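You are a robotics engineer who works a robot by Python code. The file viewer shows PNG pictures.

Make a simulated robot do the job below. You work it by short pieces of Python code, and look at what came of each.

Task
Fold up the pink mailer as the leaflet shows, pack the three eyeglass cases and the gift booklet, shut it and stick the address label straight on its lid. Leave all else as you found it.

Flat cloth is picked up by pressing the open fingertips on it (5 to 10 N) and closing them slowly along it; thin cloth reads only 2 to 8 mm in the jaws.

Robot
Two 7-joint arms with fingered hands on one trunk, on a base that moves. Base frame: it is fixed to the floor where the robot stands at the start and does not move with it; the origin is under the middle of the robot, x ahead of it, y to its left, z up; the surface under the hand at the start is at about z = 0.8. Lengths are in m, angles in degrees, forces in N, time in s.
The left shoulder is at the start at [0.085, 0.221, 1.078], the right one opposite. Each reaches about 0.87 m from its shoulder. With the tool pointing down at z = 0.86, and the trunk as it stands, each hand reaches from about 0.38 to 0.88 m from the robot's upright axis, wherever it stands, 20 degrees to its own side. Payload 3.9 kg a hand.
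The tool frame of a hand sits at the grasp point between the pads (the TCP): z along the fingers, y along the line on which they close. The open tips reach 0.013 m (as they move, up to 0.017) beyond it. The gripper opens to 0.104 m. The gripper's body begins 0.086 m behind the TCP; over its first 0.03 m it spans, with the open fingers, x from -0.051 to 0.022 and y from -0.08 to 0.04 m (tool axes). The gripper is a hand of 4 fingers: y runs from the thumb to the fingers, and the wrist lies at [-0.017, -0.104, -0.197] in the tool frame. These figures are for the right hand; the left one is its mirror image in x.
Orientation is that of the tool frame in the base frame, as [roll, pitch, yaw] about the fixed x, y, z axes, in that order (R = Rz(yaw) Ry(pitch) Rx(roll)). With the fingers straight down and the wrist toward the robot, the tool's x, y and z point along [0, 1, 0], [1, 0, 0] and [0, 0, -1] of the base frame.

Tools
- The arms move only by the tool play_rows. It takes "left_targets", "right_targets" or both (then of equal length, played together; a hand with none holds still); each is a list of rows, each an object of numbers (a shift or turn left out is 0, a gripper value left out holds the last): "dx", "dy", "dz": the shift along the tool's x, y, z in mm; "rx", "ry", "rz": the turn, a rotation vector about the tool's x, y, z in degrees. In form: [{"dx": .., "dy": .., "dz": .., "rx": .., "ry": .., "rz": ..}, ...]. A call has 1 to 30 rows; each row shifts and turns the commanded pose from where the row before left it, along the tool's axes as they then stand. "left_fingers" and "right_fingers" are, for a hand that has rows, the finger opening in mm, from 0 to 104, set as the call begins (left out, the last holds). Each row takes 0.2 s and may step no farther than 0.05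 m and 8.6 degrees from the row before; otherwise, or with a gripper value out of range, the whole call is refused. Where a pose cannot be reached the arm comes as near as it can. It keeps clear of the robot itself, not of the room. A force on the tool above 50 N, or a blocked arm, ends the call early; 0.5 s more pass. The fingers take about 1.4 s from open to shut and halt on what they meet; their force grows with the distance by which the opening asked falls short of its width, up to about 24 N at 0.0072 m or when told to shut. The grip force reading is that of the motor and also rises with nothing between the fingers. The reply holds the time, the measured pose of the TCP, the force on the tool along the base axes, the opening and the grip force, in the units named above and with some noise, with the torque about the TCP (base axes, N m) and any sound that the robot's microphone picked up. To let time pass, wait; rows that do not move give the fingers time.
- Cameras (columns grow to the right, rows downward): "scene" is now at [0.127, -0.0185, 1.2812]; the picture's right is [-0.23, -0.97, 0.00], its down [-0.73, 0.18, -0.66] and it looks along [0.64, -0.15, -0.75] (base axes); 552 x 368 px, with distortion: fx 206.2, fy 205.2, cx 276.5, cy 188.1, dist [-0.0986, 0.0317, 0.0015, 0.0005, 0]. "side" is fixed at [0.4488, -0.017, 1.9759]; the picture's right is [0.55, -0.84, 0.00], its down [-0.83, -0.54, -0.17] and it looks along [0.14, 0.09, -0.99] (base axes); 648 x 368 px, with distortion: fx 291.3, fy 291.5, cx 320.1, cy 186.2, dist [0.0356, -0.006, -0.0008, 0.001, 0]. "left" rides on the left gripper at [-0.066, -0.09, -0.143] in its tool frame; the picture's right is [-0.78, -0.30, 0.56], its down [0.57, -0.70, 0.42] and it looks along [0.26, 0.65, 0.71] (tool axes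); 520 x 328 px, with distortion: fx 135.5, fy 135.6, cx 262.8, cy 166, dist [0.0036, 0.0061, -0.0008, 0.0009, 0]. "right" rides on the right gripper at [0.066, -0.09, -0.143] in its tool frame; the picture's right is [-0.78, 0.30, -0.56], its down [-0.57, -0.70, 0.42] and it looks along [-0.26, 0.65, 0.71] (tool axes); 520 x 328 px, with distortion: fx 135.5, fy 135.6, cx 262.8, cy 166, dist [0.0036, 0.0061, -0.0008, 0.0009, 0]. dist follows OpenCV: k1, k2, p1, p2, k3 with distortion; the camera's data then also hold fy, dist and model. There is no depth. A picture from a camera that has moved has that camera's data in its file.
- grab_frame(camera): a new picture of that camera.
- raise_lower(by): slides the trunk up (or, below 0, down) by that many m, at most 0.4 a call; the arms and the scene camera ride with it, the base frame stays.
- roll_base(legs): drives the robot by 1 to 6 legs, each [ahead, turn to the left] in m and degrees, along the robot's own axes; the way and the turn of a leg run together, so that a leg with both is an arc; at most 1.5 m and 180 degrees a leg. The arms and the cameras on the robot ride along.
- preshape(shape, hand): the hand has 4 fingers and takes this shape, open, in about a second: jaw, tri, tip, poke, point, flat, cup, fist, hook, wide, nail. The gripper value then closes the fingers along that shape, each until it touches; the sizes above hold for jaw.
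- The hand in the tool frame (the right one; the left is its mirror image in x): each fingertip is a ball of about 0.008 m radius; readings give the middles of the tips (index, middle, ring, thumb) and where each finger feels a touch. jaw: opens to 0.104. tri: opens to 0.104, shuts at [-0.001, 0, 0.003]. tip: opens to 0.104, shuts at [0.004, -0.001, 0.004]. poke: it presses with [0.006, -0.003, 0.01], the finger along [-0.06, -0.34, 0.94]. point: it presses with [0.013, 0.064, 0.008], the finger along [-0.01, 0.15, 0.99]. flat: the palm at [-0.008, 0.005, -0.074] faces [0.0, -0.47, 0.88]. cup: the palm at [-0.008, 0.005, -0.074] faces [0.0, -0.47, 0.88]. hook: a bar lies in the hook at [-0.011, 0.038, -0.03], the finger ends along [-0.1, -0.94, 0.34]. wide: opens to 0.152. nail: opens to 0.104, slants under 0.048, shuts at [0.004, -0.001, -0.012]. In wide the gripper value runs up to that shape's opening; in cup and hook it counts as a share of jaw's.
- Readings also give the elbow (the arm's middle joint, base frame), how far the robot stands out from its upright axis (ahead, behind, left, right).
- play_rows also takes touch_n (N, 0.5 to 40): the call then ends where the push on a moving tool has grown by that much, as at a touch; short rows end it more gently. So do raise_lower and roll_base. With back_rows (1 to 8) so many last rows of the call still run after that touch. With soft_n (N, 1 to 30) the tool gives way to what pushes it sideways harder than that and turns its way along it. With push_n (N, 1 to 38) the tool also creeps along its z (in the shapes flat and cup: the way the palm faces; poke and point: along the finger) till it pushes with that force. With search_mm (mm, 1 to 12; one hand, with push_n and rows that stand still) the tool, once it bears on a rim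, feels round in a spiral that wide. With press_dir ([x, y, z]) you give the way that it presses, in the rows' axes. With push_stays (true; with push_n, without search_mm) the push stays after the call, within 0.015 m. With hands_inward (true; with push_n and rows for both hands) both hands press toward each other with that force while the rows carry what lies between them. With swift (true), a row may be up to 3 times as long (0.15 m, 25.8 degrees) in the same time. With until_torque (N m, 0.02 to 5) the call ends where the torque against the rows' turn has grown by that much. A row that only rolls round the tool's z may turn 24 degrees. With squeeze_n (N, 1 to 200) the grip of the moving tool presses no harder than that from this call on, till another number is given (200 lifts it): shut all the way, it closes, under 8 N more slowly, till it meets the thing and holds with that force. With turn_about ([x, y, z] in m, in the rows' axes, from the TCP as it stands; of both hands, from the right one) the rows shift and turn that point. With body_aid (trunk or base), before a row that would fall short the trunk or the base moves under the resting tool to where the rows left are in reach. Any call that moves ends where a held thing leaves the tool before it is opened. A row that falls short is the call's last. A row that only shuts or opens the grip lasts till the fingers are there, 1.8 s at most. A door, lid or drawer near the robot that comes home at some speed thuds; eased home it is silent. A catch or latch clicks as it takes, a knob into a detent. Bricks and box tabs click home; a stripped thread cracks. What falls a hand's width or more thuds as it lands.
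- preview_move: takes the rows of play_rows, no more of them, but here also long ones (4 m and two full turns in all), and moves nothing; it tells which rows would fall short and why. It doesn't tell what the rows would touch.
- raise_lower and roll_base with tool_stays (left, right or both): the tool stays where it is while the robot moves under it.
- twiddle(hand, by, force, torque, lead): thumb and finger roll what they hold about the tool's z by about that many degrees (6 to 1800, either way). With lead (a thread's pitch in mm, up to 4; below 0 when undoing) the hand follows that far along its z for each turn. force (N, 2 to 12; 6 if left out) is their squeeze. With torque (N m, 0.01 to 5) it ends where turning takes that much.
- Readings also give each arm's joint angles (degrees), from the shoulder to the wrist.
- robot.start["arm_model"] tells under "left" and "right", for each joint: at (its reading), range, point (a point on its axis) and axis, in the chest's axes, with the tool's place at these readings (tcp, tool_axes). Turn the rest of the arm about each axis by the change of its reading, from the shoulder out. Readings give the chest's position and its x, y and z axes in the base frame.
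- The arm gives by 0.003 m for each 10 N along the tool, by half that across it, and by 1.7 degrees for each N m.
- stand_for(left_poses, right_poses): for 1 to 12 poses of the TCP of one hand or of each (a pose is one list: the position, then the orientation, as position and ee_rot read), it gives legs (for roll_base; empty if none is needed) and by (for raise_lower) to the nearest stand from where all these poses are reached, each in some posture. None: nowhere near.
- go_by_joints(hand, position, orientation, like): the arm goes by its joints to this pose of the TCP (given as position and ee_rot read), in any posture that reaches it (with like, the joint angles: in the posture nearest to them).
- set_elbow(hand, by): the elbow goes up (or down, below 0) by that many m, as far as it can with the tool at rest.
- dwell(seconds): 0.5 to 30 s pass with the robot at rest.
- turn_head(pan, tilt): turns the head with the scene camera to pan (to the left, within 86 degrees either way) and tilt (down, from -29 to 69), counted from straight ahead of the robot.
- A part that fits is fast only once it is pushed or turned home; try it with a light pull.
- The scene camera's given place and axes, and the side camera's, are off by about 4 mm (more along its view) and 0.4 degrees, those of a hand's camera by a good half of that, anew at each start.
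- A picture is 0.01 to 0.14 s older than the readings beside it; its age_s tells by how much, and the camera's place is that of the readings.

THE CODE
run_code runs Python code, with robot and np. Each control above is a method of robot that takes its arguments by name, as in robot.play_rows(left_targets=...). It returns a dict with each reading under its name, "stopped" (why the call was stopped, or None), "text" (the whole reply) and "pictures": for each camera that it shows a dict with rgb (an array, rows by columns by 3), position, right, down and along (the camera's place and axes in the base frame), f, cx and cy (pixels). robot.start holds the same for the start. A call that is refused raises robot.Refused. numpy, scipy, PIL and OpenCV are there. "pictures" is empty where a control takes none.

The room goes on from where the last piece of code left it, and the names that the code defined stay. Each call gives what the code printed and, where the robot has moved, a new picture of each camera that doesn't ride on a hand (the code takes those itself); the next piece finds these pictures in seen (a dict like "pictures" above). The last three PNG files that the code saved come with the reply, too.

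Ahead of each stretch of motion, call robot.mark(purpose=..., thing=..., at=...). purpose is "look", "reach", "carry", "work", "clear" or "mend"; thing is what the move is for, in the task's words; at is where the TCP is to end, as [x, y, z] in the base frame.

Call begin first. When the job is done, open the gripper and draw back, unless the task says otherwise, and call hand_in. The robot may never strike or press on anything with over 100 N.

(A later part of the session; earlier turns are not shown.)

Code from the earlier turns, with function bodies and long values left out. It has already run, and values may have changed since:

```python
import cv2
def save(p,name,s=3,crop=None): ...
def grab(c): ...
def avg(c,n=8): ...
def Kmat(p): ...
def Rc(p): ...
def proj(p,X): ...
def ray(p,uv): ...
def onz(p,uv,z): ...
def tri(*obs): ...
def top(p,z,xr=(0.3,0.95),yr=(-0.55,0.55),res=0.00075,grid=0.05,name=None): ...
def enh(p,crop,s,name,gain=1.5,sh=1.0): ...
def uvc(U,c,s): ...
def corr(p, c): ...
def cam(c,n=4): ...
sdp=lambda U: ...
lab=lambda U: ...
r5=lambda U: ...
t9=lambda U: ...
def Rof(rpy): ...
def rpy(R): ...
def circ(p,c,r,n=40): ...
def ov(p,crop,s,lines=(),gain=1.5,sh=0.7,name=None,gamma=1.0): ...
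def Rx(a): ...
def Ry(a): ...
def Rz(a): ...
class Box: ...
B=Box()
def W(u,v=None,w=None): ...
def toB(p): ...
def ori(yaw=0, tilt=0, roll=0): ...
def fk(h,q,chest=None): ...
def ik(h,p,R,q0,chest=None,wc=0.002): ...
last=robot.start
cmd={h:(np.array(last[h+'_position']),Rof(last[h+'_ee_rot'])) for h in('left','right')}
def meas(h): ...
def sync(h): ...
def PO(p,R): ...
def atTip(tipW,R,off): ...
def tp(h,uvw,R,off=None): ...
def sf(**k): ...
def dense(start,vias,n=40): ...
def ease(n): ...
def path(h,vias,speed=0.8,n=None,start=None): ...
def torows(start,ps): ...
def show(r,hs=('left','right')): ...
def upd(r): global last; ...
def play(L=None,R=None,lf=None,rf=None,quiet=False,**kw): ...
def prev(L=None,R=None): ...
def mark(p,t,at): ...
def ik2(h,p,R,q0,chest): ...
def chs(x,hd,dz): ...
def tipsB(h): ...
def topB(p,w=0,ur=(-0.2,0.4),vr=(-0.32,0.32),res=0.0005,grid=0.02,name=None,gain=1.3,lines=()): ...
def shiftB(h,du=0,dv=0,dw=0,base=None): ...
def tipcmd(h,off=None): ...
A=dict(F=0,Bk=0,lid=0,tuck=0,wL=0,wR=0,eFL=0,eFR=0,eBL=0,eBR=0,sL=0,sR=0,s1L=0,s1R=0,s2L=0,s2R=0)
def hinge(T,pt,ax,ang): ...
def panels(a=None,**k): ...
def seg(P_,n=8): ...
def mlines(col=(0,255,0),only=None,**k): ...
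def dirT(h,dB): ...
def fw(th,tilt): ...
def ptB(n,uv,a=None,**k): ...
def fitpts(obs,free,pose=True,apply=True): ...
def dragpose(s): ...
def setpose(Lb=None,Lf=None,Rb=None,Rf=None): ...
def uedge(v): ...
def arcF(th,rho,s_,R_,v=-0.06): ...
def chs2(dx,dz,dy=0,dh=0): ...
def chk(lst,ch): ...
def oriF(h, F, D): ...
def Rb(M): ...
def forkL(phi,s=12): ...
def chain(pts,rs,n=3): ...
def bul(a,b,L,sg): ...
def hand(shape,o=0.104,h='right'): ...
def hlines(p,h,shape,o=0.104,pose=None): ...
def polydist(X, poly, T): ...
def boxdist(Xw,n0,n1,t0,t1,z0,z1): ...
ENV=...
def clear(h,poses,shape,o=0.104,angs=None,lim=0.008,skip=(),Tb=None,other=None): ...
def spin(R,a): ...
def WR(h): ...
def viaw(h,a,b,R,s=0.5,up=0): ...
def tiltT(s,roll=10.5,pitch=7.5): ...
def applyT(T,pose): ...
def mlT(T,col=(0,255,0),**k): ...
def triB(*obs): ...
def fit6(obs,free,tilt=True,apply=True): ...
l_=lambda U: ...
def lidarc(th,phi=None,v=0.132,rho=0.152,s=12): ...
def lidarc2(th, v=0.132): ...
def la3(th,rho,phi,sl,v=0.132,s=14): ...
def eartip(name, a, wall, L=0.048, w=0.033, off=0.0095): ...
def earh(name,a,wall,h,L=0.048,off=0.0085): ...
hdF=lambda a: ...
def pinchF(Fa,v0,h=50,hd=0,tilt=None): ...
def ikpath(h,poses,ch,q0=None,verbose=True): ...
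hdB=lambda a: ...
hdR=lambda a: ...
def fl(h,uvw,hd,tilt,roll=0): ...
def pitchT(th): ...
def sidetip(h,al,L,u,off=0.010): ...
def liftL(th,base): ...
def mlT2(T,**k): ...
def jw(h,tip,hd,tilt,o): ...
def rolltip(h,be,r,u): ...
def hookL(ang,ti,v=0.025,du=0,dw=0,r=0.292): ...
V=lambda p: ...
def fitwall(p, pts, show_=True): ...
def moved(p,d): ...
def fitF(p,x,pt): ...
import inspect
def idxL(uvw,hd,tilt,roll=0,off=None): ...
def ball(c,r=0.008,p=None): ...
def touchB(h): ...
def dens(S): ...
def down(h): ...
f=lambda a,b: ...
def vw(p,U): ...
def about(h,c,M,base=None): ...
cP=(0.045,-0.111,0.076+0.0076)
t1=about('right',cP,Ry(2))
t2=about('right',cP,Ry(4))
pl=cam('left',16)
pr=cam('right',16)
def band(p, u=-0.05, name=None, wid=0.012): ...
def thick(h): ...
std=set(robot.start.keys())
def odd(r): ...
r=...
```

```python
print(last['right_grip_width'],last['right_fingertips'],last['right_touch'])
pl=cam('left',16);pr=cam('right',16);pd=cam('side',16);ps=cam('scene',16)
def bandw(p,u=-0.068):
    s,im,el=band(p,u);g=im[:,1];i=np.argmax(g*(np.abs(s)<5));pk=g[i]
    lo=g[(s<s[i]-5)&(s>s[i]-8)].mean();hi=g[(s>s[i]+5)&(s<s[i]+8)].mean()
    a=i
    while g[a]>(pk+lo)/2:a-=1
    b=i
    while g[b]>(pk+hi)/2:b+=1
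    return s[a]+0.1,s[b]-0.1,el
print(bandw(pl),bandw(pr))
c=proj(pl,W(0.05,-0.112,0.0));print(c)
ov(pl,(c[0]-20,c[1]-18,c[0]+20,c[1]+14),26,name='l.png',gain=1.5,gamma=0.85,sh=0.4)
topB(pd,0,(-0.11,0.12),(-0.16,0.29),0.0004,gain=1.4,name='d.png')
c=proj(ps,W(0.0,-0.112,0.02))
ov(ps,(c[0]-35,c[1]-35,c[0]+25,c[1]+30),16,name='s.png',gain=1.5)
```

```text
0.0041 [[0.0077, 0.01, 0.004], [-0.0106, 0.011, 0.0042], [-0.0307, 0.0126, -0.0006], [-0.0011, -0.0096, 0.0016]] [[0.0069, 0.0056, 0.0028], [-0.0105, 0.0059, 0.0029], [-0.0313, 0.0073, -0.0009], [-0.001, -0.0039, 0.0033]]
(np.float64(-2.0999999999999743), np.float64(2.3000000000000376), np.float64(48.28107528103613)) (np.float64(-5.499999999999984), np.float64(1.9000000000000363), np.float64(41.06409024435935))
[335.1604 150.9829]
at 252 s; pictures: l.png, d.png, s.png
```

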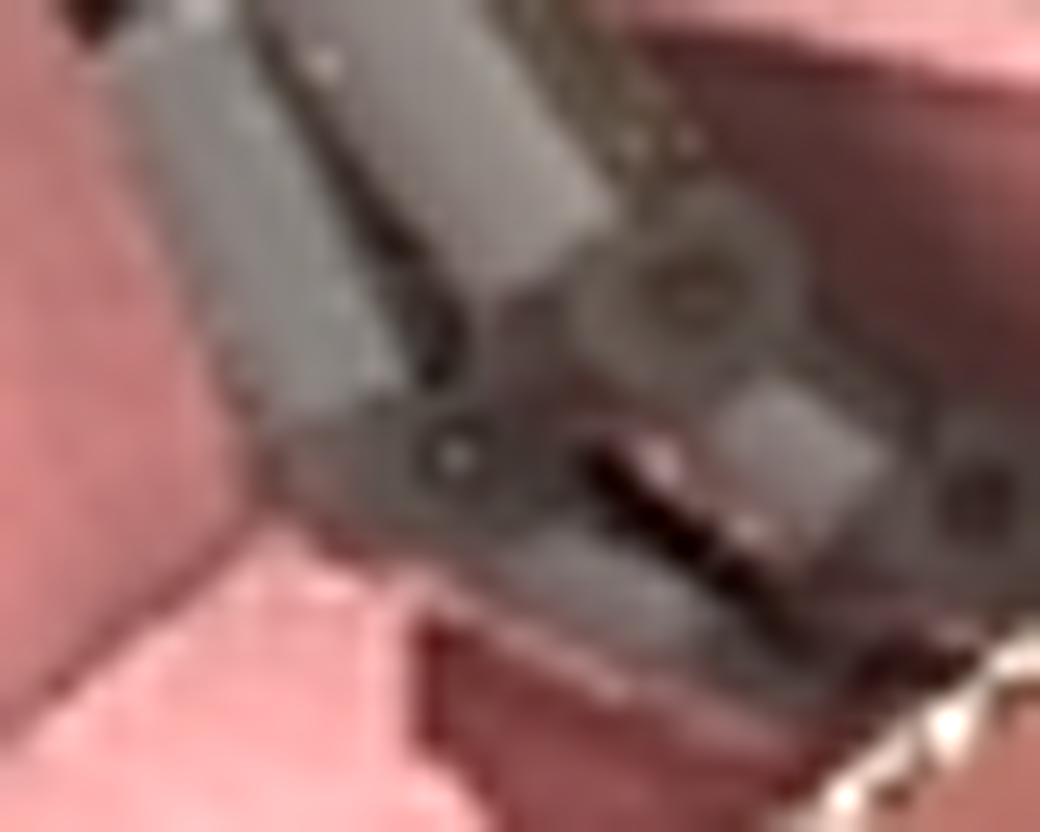

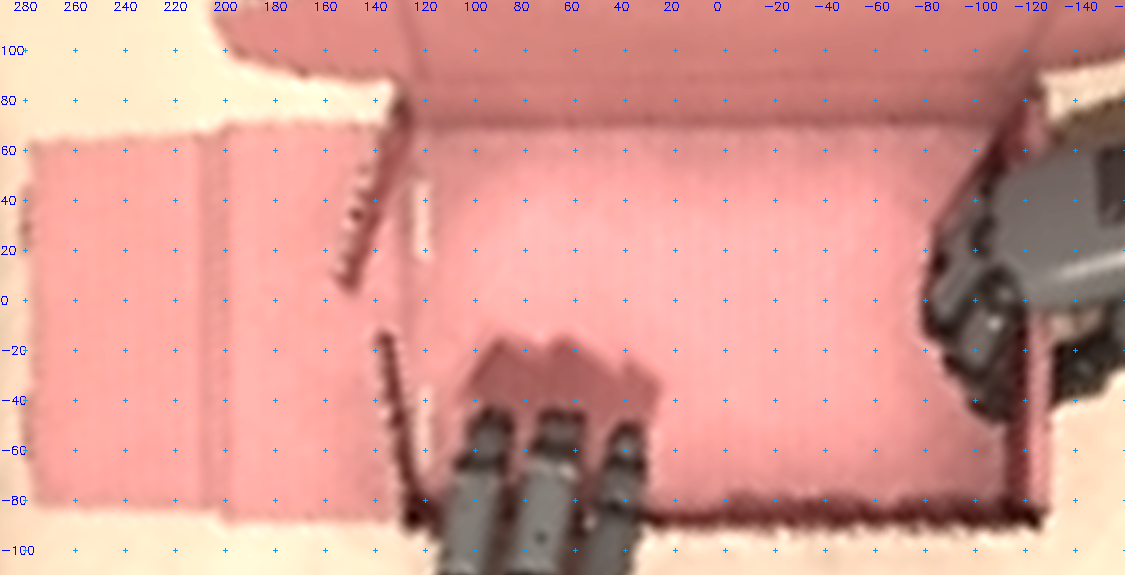

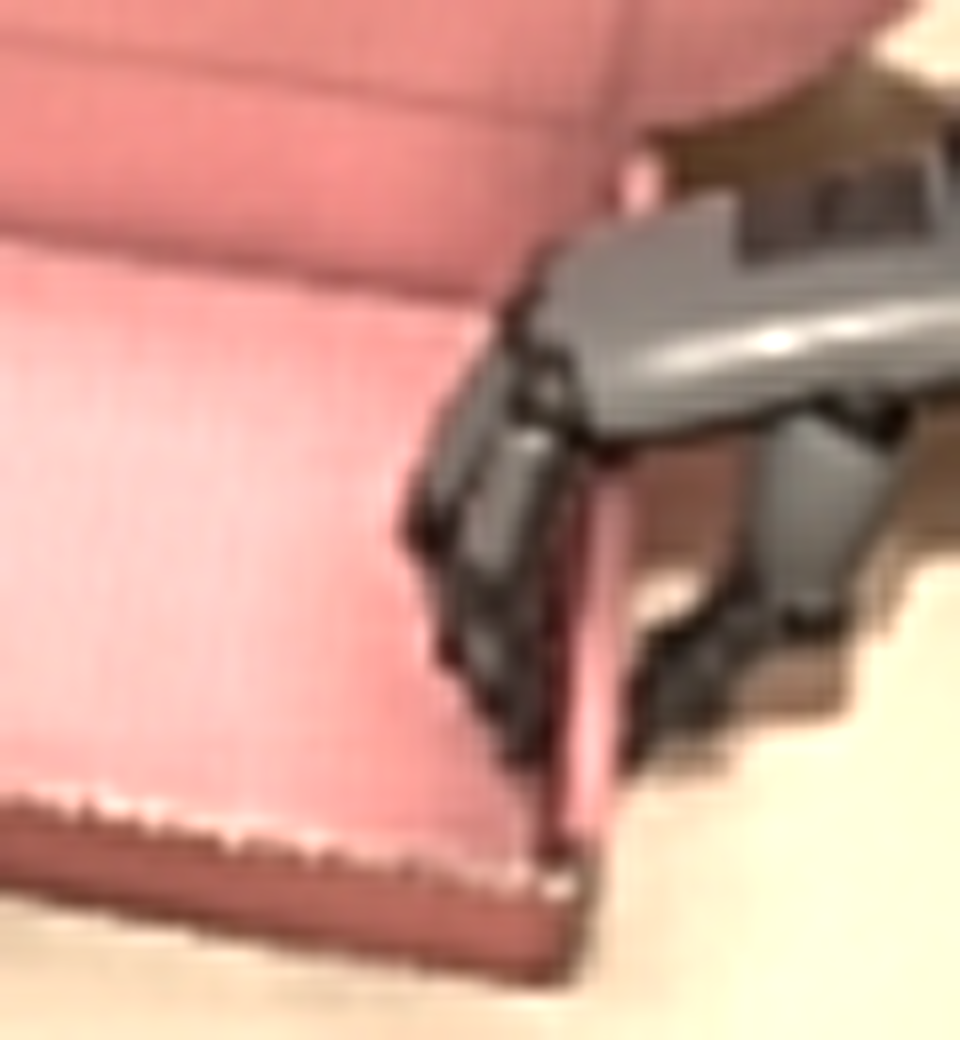

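```python
r=play(R=[cmd['right']]*7,rf=26,squeeze_n=200,push_n=35,press_dir=down('right'),push_stays=True)
pl=cam('left',12);pr=cam('right',12)
print(bandw(pl),bandw(pr),thick('right'))
ov(pl,(283,77,403,197),9,name='l.png',gain=1.5,gamma=0.85)
```

```text
t 254.7 stopped None
  left B [-115.    61.4  134.2] err [-5.   1.4 -0.8] ang 0.7 F [0.3 0.  0.4] M [-0.01  0.03 -0.01] w 0.0929 gf 0.1 q [-12.  57. -56. 137. -42. -46.  74.]
  right B [ -32.4 -114.7   21.8] err [  3.9   3.1 -10.6] ang 3.1 F [-2.4 -2.3 35.1] M [ 0.29 -1.99 -0.09] w 0.0258 gf 0.1 q [ 16.  42. -34.  97.  94. -71. -42.]
  > left_mean force: [-0.06, 0.14, -0.18]
  > right_mean force: [-2.65, -0.78, 27.82]
  > right_still pressing with: 35
  > right_touch: [-, -, [-0.0349, 0.0185, 0.007], -]
  > right joints allow a turn about the tool's z of: [190.0, -140.0]
  > heard: click, click
(np.float64(-2.0999999999999743), np.float64(3.3000000000000402), np.float64(48.534658692112764)) (np.float64(-5.299999999999983), np.float64(1.5000000000000353), np.float64(39.641491873607535)) [None, None, (-3.2, -96.2, 1.5), None]
at 255 s; pictures: scene, side, l.png
```

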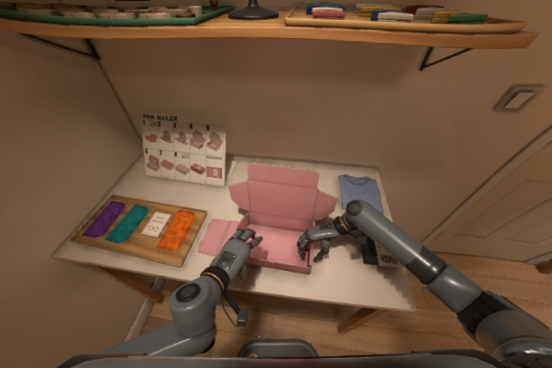

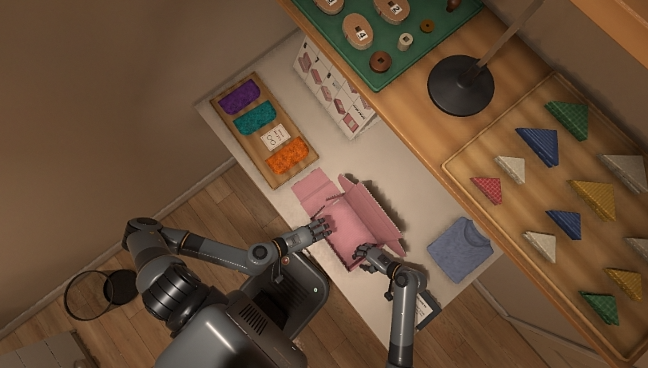

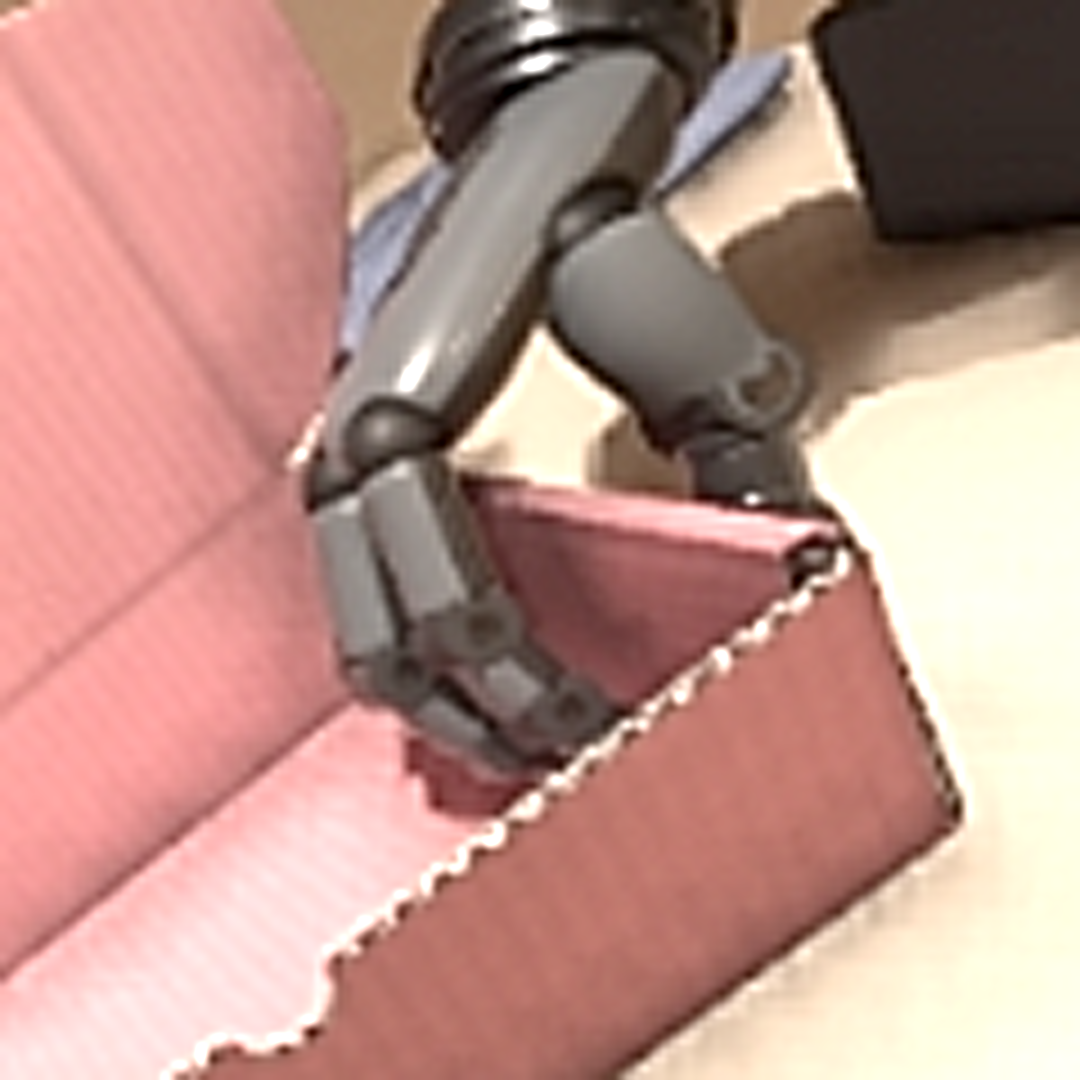

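```python
import linecache
fn=sidetip.__code__.co_filename;print(fn,jw.__code__.co_filename,liftL.__code__.co_filename,about.__code__.co_filename)
import re
pat=re.sub(r'\d+',r'\\d+',re.escape(fn))
ks=[k for k in linecache.cache if re.fullmatch(pat,k)];print(len(ks),ks[-3:])
```

```text
code97 code106 code99 code165
171 ['code168', 'code169', 'code170']
at 255 s; pictures: none, as the robot has not moved
```

```python
pd=cam('side',10);ps=cam('scene',8)
topB(pd,0,(-0.16,0.16),(-0.16,0.40),0.00045,gain=1.4,name='d.png')
print({k:np.round(np.array(v[0],float),3).tolist() if hasattr(v[0],'__len__') else v for k,v in ENV.items()})
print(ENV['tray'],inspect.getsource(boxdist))
```

```text
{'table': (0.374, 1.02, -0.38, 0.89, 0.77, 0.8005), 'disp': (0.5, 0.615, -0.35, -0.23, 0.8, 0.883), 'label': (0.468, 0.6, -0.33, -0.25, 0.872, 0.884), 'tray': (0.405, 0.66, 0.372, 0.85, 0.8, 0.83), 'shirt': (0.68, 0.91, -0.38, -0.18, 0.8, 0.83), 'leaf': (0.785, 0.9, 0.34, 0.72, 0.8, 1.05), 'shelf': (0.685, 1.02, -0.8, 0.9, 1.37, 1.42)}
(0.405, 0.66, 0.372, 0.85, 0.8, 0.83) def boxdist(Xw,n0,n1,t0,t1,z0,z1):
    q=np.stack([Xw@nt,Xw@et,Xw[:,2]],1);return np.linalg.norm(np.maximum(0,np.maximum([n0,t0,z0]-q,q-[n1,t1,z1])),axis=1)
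at 255 s; pictures: d.png
```

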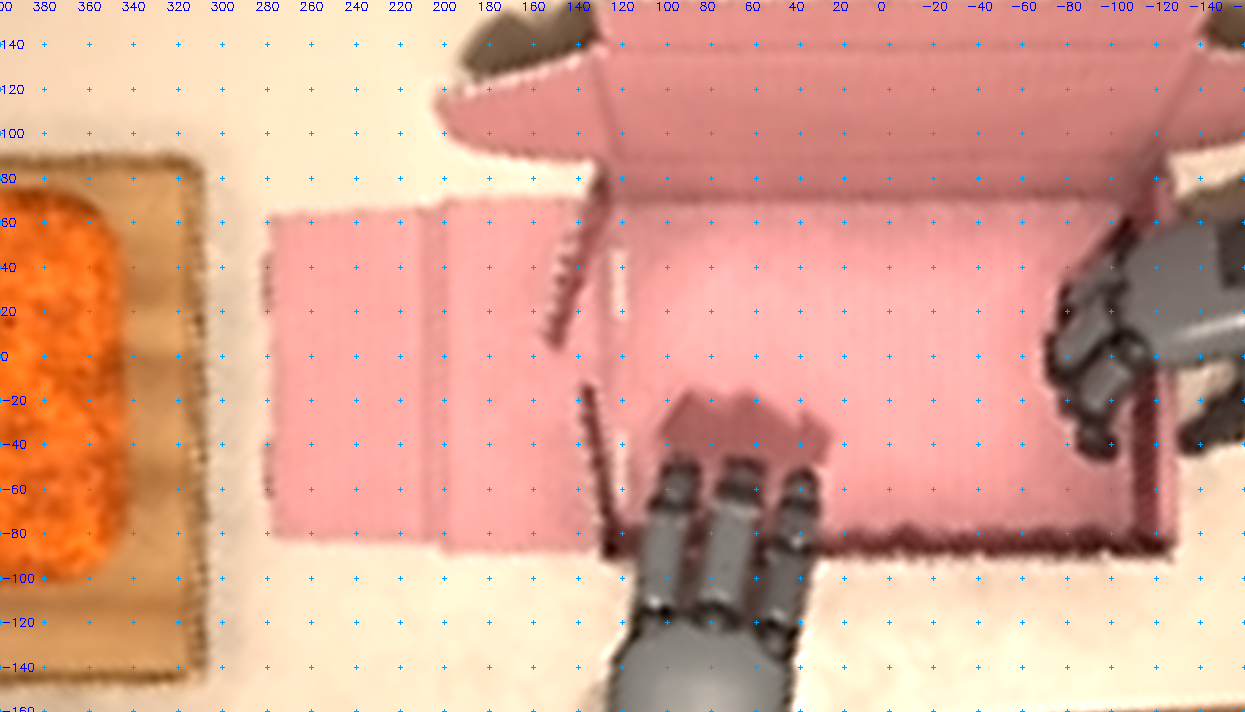

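```python
setpose(Lb=(33,120),Lf=(-51,119.3))
A.update(F=88,Bk=86,lid=-2,tuck=3,eFL=81,eBL=70,sR=90,s1R=85,s2R=95,eFR=90,eBR=90,wL=6)
hd0=-54;d0=np.array([np.cos(np.radians(hd0)),np.sin(np.radians(hd0)),0]);DV=np.array([0,-0.04,0])
tin=np.array([-0.056,0.240,0.0115])
IN=fl('left',tin+DV,hd0,8,-2);OUT=fl('left',tin+DV-0.048*d0+[-0.002,0,0.001],hd0,8,-2);SB=fl('left',tin+DV-0.055*d0+[-0.004,0,0.088],hd0,8,-2)
Q_,t_=pitchT(19.5);Tb=(Q_,t_+DV)
clear('left',[OUT,IN],'flat',Tb=Tb,lim=0.02)
clear('left',[SB],'jaw',0.094,lim=0.03)
RS=[(27,0.108,-0.055,-52,8,-2),(41,0.110,-0.049,-55,9,-1),(56,0.118,-0.043,-64,11,0),(70,0.124,-0.038,-75,15,0),(82,0.130,-0.035,-84,21,0),(91,0.134,-0.034,-89,26,0)]
Rr=[fl('left',sidetip('left',a,L,u)+DV,hd,ti,ro) for a,L,u,hd,ti,ro in RS]
roll=[jw('left',np.array([-0.037,v_,w_])+DV,-90,ti,0.05) for v_,w_,ti in((0.138,0.12,29),(0.0865,0.112,26),(0.08,0.085,21),(0.08,0.055,9))]
low=[(W(-0.033,0.1175-0.04,0.016),ori(-88,0)),(W(-0.033,0.1175-0.04,0.026),ori(-88,7,-32))]
ch=chs2(0,0)
_=ikpath('left',[SB,OUT,IN]+Rr+roll+low,ch)
print(robot.start['arm_model']['left'])
```

```text
shift [-8.0292  3.154 ] 0.4774537773095793 now [ 0.5244 -0.0919  0.803 ] -20.43814658824835 n 0.5277646712493863 t 0.07036141461974839
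    left ('index', 'table') [(0, 7), (1, 6)]
    left ('index', 'tray') [(0, 16)]
    left ('middle', 'table') [(0, 7), (1, 6)]
    left ('middle', 'tray') [(0, 10)]
    left ('ring', 'table') [(0, 8), (1, 7)]
    left ('ring', 'tray') [(0, 2)]
    left ('middle', 's2L') [(1, 12)]
    left ('ring', 's2L') [(1, 10)]
    left ('thumb', 'tray') [(1, 14)]
    left clear
    0 [  1.  98. -55. 105. -13.  34.  58.] 0.0
    1 [  4.  82. -60.  91. -21.  34.  57.] 0.0
    2 [  8.  77. -60.  91. -30.  31.  67.] 0.0
    3 [  8.  82. -60. 100. -30.  25.  71.] 0.0
    4 [  9.  83. -58. 101. -32.  28.  74.] 0.0
    5 [ 14.  82. -57.  98. -36.  38.  74.] 0.0
    6 [ 22.  76. -60.  90. -38.  50.  70.] 0.0
    7 [ 30.  69. -65.  82. -34.  60.  64.] 0.0
    8 [ 34.  64. -69.  77. -31.  65.  60.] 0.0
    9 [ 34.  65. -67.  85. -31.  62.  65.] 0.0
    10 [ 34.  61. -66.  89. -39.  55.  73.] 0.0
    11 [ 35.  58. -67.  88. -46.  53.  77.] 0.0
    12 [ 39.  57. -70.  89. -60.  49.  90.] 0.0
    13 [ 43.  52. -73.  84. -71.  48.  99.] 0.0
    14 [ 53.  37. -87.  52. -42.  75.  96.] 0.0
{'at': [46.65, 48.21, -11.03, 126.75, 51.85, -115.13, 48.4], 'range': [[-66.0, 170.0], [-23.0, 147.0], [-147.0, 147.0], [2.0, 144.0], [-164.0, 164.0], [-115.0, 115.0], [-172.0, 172.0]], 'point': [[0.0698, 0.1536, 0.0001], [0.0847, 0.2212, 0.0062], [0.1388, 0.279, -0.0293], [0.2872, 0.4035, -0.0953], [0.3398, 0.3393, -0.0185], [0.4286, 0.2233, 0.1717], [0.4617, 0.2233, 0.1278]], 'axis': [[0.0001, -0.9553, -0.2955], [0.6864, -0.2149, 0.6948], [-0.6232, -0.6662, 0.4097], [0.2366, -0.6599, -0.7131], [-0.2243, 0.677, -0.7009], [-0.5972, -0.6639, -0.4501], [-0.6019, 0.0, 0.7986]], 'slides': [False, False, False, False, False, False, False], 'tcp': [0.533, 0.2065, -0.0249], 'tool_axes': [[0.0, 1.0, 0.0], [1.0, 0.0, 0.0001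], [0.0001, 0.0, -1.0]]}
at 255 s; pictures: none, as the robot has not moved
```

```python
class atpose:
    def __init__(s,c,yaw): s.c=np.array(c);s.y=yaw
    def __enter__(s): s.o=(B.c.copy(),B.yaw);B.c=s.c.copy();B.yaw=s.y
    def __exit__(s,*a): B.c,B.yaw=s.o
pv=np.array([-0.080,-0.035,0])
def poseAfter(th,dv):
    pw=W(pv)+Rz(B.yaw)@[0,dv,0];return (pw-Rz(B.yaw+th)@pv,B.yaw+th)
NP=poseAfter(12,-0.03)
hd0=-52;d0=np.array([np.cos(np.radians(hd0)),np.sin(np.radians(hd0)),0])
with atpose(*NP):
    IN=fl('left',tin,hd0,8,-2);OUT=fl('left',tin-0.048*d0+[-0.002,0,0.001],hd0,8,-2);SB=fl('left',tin-0.055*d0+[-0.004,0,0.08],hd0,8,-2)
    clear('left',[OUT,IN],'flat',Tb=pitchT(19.5),lim=0.02)
    Rr=[fl('left',sidetip('left',a,L,u),hd,ti,ro) for a,L,u,hd,ti,ro in RS]
    roll=[jw('left',np.array([-0.037,v_,w_]),-90,ti,0.05) for v_,w_,ti in((0.138,0.12,29),(0.08,0.085,21),(0.08,0.055,9))]
    low=[(W(-0.033,0.1175,0.016),ori(-88,0)),(W(-0.033,0.1175,0.026),ori(-88,7,-32))]
_=ikpath('left',[SB,OUT,IN]+Rr[::2]+roll+low,ch)
pc,Rc_=cmd['right'];pb=toB(pc);cmd['right']=(W(pb[0],pb[1],0.009),Rc_)
print(toB(cmd['right'][0]))
vr=[(W(pb[0]-0.001,-0.119,0.034),Rc_),(W(-0.026,-0.119,0.070),ori(86,6,22)),(W(-0.028,-0.112,0.104),ori(72,5,11)),(W(-0.06,-0.06,0.112),ori(30,3,3)),(W(-0.080,-0.035,0.098),ori(0,2))]
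Rp=path('right',vr,0.95)
sync('left')
Lp=path('left',[(W(-0.17,0.2,0.11),ori(-28,15,0)),SB],n=len(Rp))
print(len(Rp))
clear('right',Rp,'jaw',0.056,lim=0.006);clear('left',Lp,'jaw',0.094,lim=0.02)
_=prev(L=Lp,R=Rp)
```

```text
left ('index', 'table') [(0, 12), (1, 6)]
    left ('middle', 'table') [(0, 7), (1, 6)]
    left ('ring', 'table') [(0, 8), (1, 7)]
    left ('ring', 'tray') [(0, 16)]
    left ('middle', 's2L') [(1, 13)]
    left ('ring', 's2L') [(1, 10)]
    0 [-42.  30.  22. 109. -92.  70.  97.] 0.0
    1 [-11.  94. -61. 116.  35.  17.   8.] 0.0
    2 [-16.  84. -50. 111.   2.  12.  39.] 0.0
    3 [-22.  85. -41. 114. -15.  11.  56.] 0.0
    4 [-10.  91. -45. 114. -20.  21.  60.] 0.0
    5 [ 11.  80. -56.  99. -28.  46.  61.] 0.0
    6 [ 17.  74. -56. 100. -29.  49.  65.] 0.0
    7 [ 23.  67. -61. 100. -46.  40.  80.] 0.0
    8 [ 33.  67. -70. 101. -61.  36.  97.] 0.0
    9 [ 39.  61. -75.  95. -74.  36. 111.] 0.0
    10 [ 44.  50. -80.  70. -44.  63. 104.] 0.0
[-0.0292 -0.1208  0.009 ]
15
    right ('palm', 'eBR') [(0, -3)]
    right ('palm', 'sR') [(0, -5)]
    right ('palm', 's1R') [(0, -8)]
    right ('palm', 's2R') [(0, -8)]
    right ('ring', 'base') [(0, 5)]
    right ('ring', 'eBR') [(0, 6)]
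    right ('ring', 's1R') [(0, -2)]
    right ('ring', 's2R') [(0, -2)]
    left clear
every row is in reach
left fingertips at the last pose, as now bent (base frame): [[0.419, 0.218, 0.863], [0.439, 0.23, 0.862], [0.459, 0.242, 0.865], [0.374, 0.32, 0.849]]
right fingertips at the last pose, as now bent (base frame): [[0.461, -0.096, 0.894], [0.454, -0.115, 0.894], [0.447, -0.133, 0.898], [0.417, -0.089, 0.894]]
at 255 s; pictures: scene, side
```

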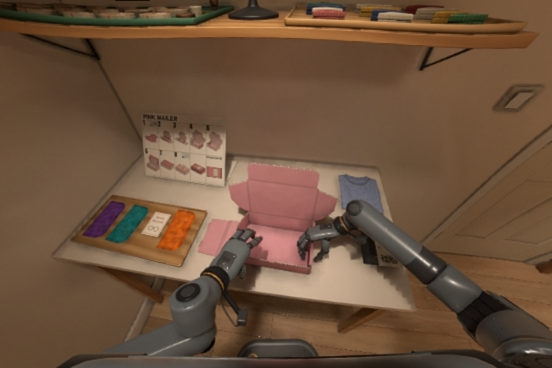

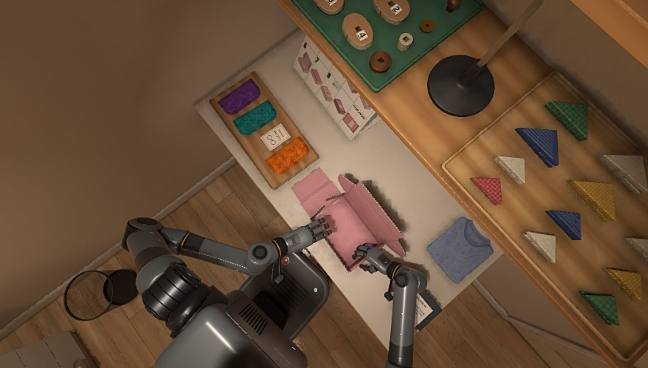

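```python
Ra=path('right',[vr[0],(W(-0.028,-0.119,0.052),ori(87,6,27))],n=3)
mark('clear','right side wall of the mailer',Ra[-1][0])
r=play(R=Ra,rf=56)
print(thick('right'))
pl=cam('left',8);pr=cam('right',8)
ov(pl,(283,77,403,197),9,name='l.png',gain=1.5,gamma=0.85)
```

```text
t 256.5 stopped None
  left B [-102.8   58.1  132.9] err [ 3.7 -1.1 -1.3] ang 0.2 F [-1.1  0.6 -0.7] M [-0.    0.03  0.  ] w 0.0929 gf 0.1 q [-12.  57. -56. 137. -41. -46.  74.]
  right B [ -27.9 -120.    46.5] err [ 0.1 -1.  -5.5] ang 1.4 F [-0.1  0.1  0.6] M [ 0.02 -0.    0.  ] w 0.0535 gf 0.1 q [ 16.  45. -33. 103.  93. -72. -36.]
  > right joints allow a turn about the tool's z of: [180.0, -150.0]
None
at 257 s; pictures: scene, side, l.png
```

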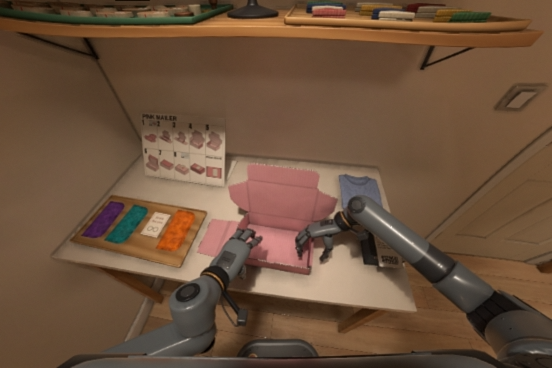

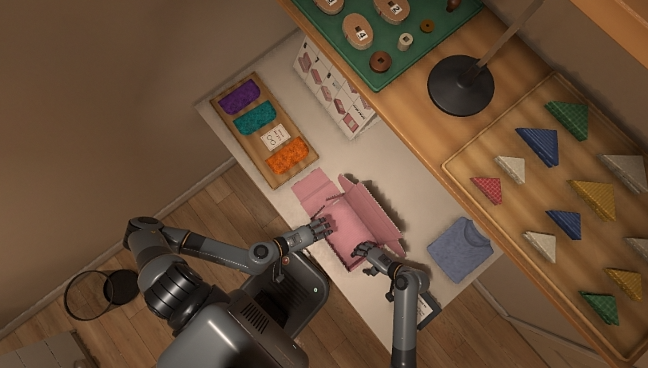

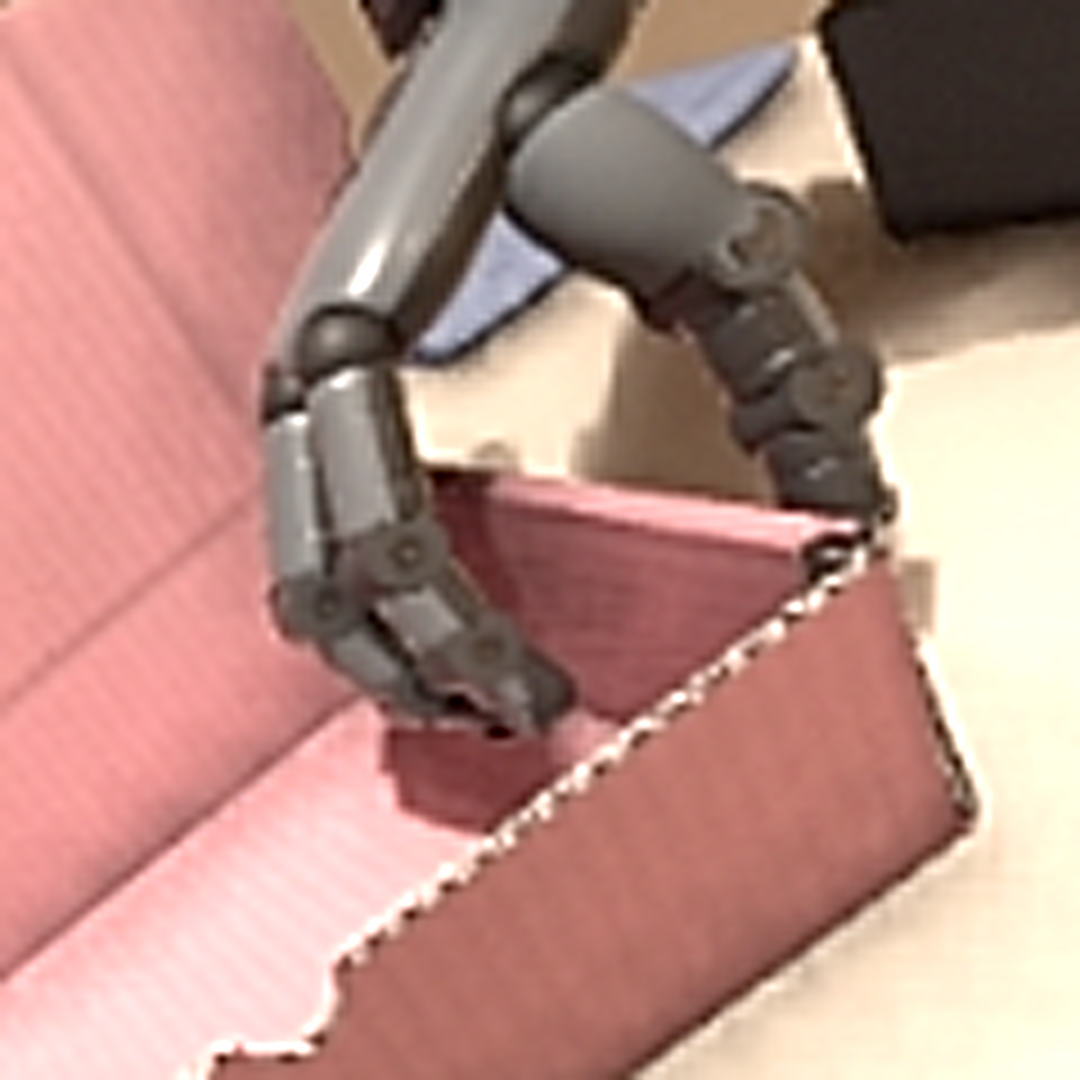

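```python
sync('left');sync('right')
G=pinchF(87,-0.035,h=48,tilt=2)
vr=[(W(-0.026,-0.119,0.076),ori(85,6,21)),(W(-0.028,-0.112,0.104),ori(70,5,11)),(W(-0.06,-0.06,0.110),ori(28,3,3)),(W(-0.080,-0.036,0.088),ori(4,2)),G]
Rp=path('right',vr,0.95)
Lp=path('left',[(W(-0.17,0.2,0.11),ori(-28,15,0)),SB],n=len(Rp))
print(len(Rp))
clear('right',Rp,'jaw',0.054,lim=0.006);clear('left',Lp,'jaw',0.094,lim=0.02)
rr=prev(L=Lp,R=Rp)
if 'every row is in reach' in rr['text']:
    mark('reach','front wall and left side flap of the mailer',G[0])
    r=play(L=Lp,R=Rp)
    pd=cam('side',6);pr=cam('right',4)
    topB(pd,0,(-0.2,0.16),(-0.16,0.40),0.0005,gain=1.4,name='d.png')
    ov(pr,(0,0,520,328),3,name='r.png',gain=1.4,lines=mlines(only=['F','eFL','eBL','base']))
```

```text
14
    right clear
    left clear
every row is in reach
left fingertips at the last pose, as now bent (base frame): [[0.416, 0.221, 0.864], [0.436, 0.232, 0.863], [0.455, 0.244, 0.867], [0.371, 0.322, 0.85]]
right fingertips at the last pose, as now bent (base frame): [[0.472, -0.098, 0.849], [0.466, -0.118, 0.849], [0.458, -0.139, 0.853], [0.402, -0.083, 0.847]]
t 259.9 stopped None
  left B [-246.5  299.4   55.4] err [-1.7 -0.1 -2.1] ang 0.5 F [ 0.6 -1.  -0.6] M [ 0.04 -0.01  0.01] w 0.0929 gf 0.0 q [-57.  75.   1. 112. -42.  30.  75.]
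  right B [-82.5 -33.3  48.9] err [-1.   1.7  2. ] ang 0.5 F [-0.3  0.2 -0.6] M [-0.03 -0.04 -0.01] w 0.0535 gf 0.0 q [-10.  13. -58. 115. -37. -82.  67.]
  > left joints allow a turn about the tool's z of: [250.0, -160.0]
  > right joints allow a turn about the tool's z of: [40.0, -330.0]
at 260 s; pictures: scene, side, d.png, r.png
```

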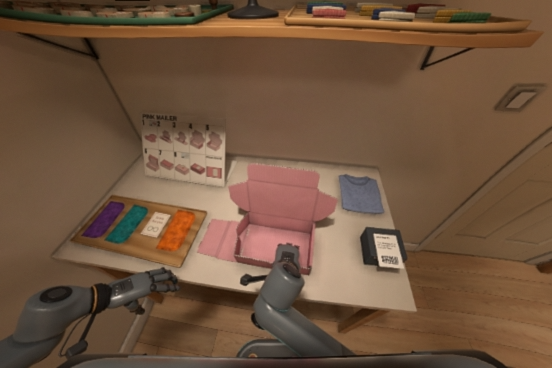

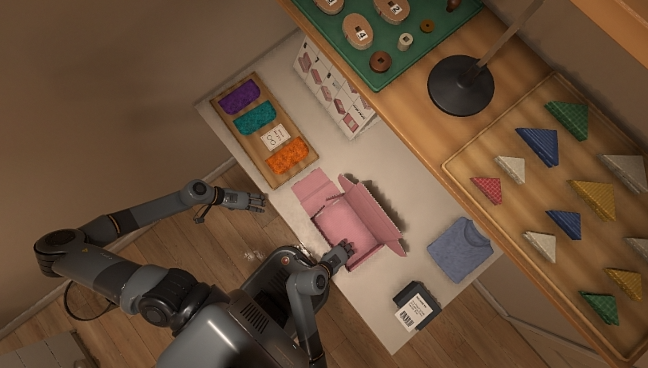

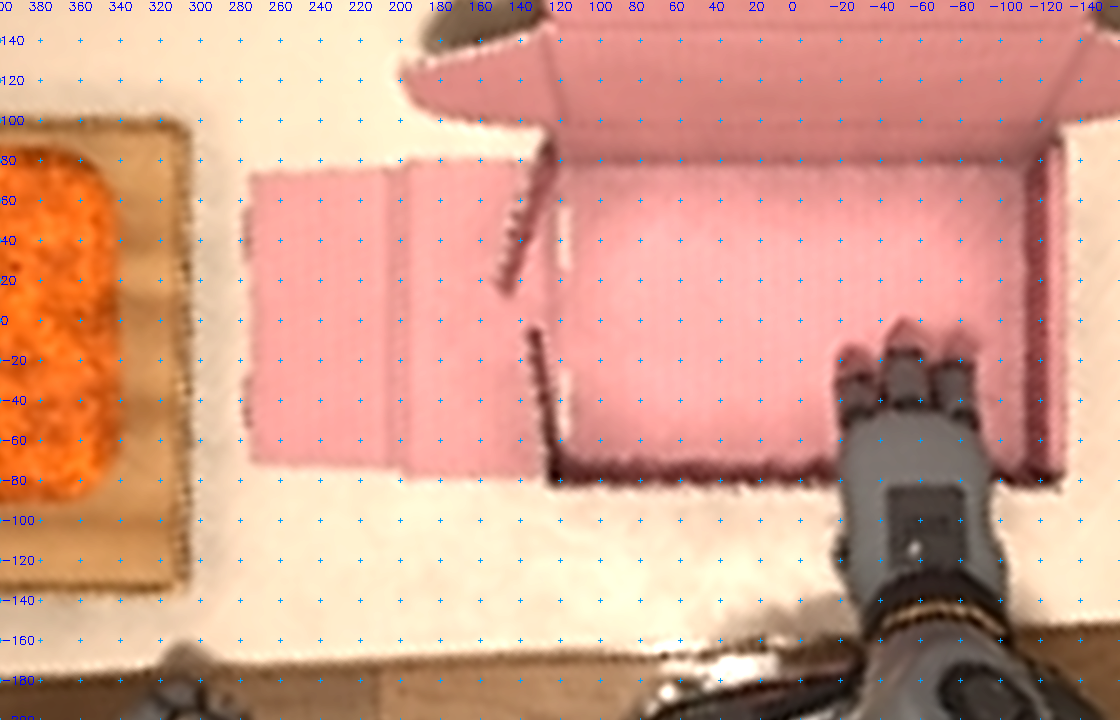

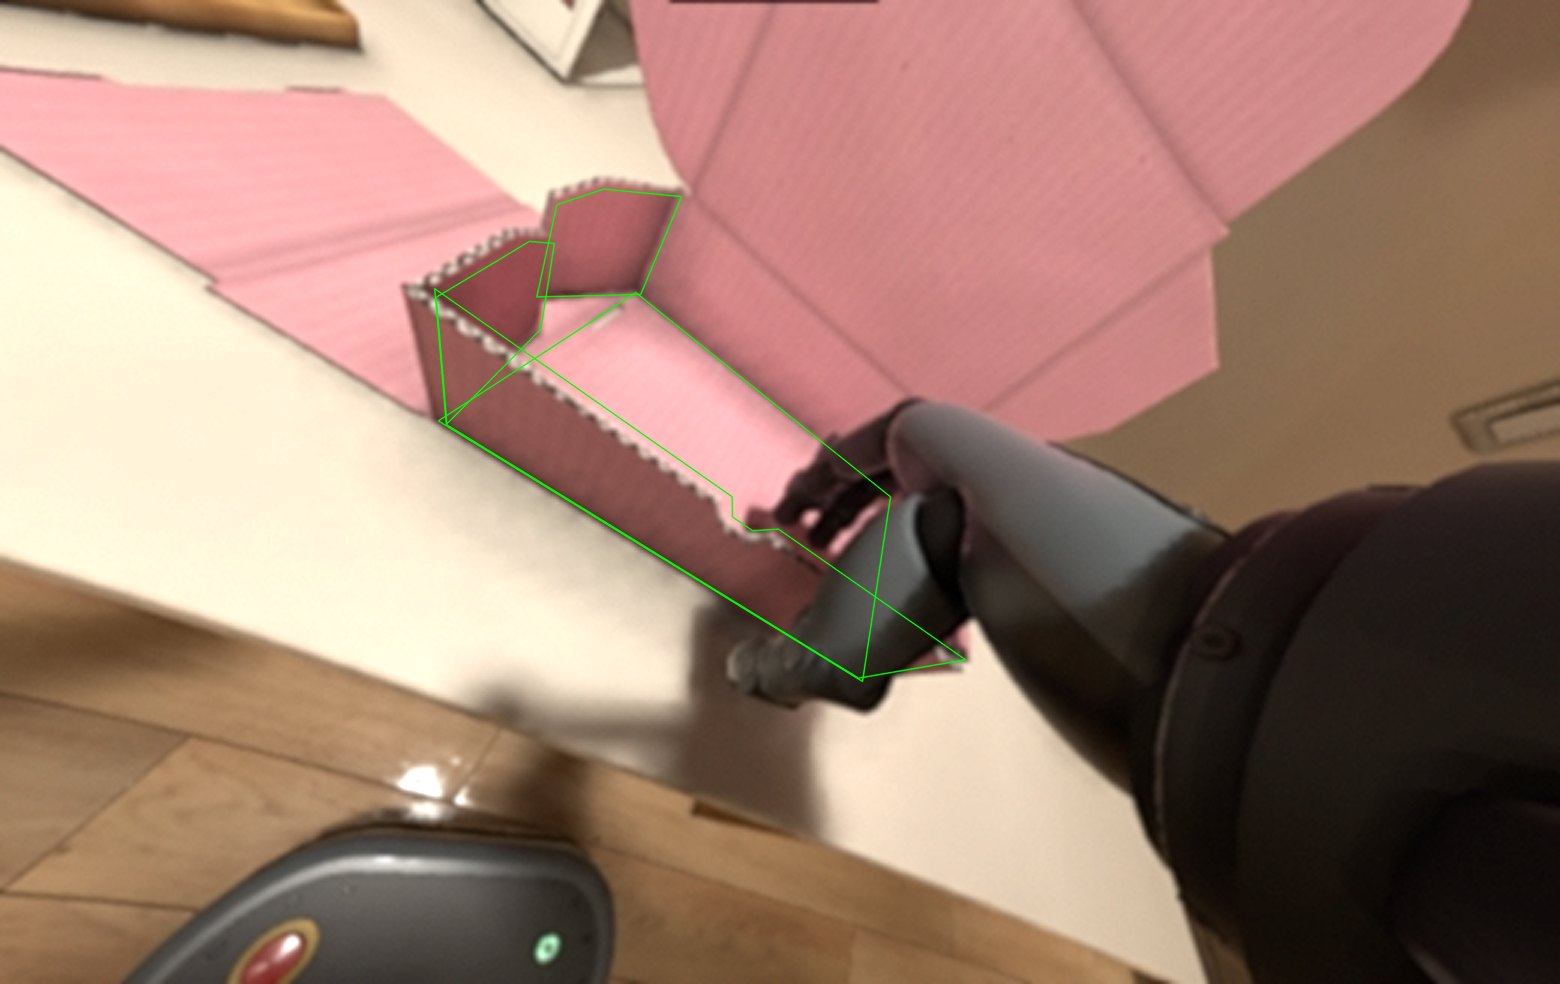

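```python
A.update(F=85.5)
g0=np.array([-0.0825,-0.035,0.047])
def gripAt(s,ph,th=12,dv=-0.03,k=0.5):
    c,y=poseAfter(th*s,dv*s)
    with atpose(c,y):
        Q,t=pitchT(ph);return (W(Q@g0+t),ori(0,2-k*ph))
mark('reach','front wall of the mailer',gripAt(0,0)[0])
r=play(R=[gripAt(0,0)]*4,rf=0,squeeze_n=200)
print(thick('right'))
r=upd(robot.preshape(shape='flat',hand='left'))
ss=[(0.03,1.5),(0.12,4.5),(0.27,8.5),(0.46,12.5),(0.66,15.5),(0.84,18),(0.96,19.2),(1,19.5)]
Rl=[gripAt(s,ph) for s,ph in ss]
Lp=path('left',[OUT],n=8)
rr=prev(L=Lp,R=Rl)
if 'every row is in reach' in rr['text']:
    mark('work','mailer: tip it to get under the left side flap',Rl[-1][0])
    r=play(L=Lp,R=Rl)
    B0=(B.c.copy(),B.yaw);B.c,B.yaw=NP[0].copy(),NP[1]
    print(tipsB('left'))
    pd=cam('side',6);pr=cam('right',4);pl=cam('left',4)
    ln=mlT2(pitchT(19.5))
    ov(pl,(0,0,520,328),3,name='l.png',gain=1.4,lines=ln)
    ov(pr,(0,0,520,328),3,name='r.png',gain=1.4,lines=ln)
    ov(pd,(230,140,430,300),6,name='d.png',gain=1.4,lines=ln)
```

```text
t 261.2 stopped None
  left B [-246.4  299.2   55.5] err [-1.6 -0.3 -2. ] ang 0.5 F [-0.5 -0.4  0. ] M [ 0.03  0.   -0.02] w 0.0929 gf 0.1 q [-57.  75.   1. 112. -42.  30.  75.]
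  right B [-82.7 -33.5  48.6] err [-0.2  1.5  1.6] ang 0.5 F [0.1 0.1 0.1] M [0.   0.   0.01] w 0.026 gf 0.0 q [-10.  13. -58. 115. -38. -82.  67.]
  > left_mean force: [0.31, -0.03, 0.28]
  > right_mean force: [0.06, 0.29, 0.17]
  > right joints allow a turn about the tool's z of: [40.0, -330.0]
None
every row is in reach
left fingertips at the last pose, as now bent (base frame): [[0.436, 0.183, 0.817], [0.464, 0.187, 0.811], [0.483, 0.209, 0.814], [0.388, 0.206, 0.835]]
right fingertips at the last pose, as now bent (base frame): [[0.455, -0.121, 0.897], [0.452, -0.139, 0.897], [0.451, -0.158, 0.902], [0.438, -0.126, 0.901]]
t 264.2 stopped None
  left B [-238.5  295.7  -22.8] err [-1.   0.3 -1.3] ang 0.4 F [ 0.3 -0.4 -0.2] M [ 0.    0.02 -0.03] w 0.0 gf 0.1 q [-40.  68. -17. 100. -45.  30.  70.]
  right B [-57.2 -60.4  99.3] err [ 0.2 -0.2  1.2] ang 0.3 F [-0.3 -0.9 -0.5] M [0.03 0.04 0.  ] w 0.0 gf 24.2 q [ -5.  13. -47. 126. -16. -92.  44.]
  > right_touch: [[0.0071, -0.0013, 0.004], [-0.0105, -0.0036, 0.003], [-0.0288, -0.0041, -0.0006], [-0.0007, -0.0054, 0.003]]
  > left joints allow a turn about the tool's z of: [240.0, -190.0]
  > right joints allow a turn about the tool's z of: [50.0, -260.0]
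[[-115.9922  271.04     13.1356]
 [ -87.6641  278.9478   10.4186]
 [ -73.5593  304.1298    9.4826]
 [-161.3971  288.0737   33.2181]]
at 264 s; pictures: scene, side, l.png, r.png, d.png
```

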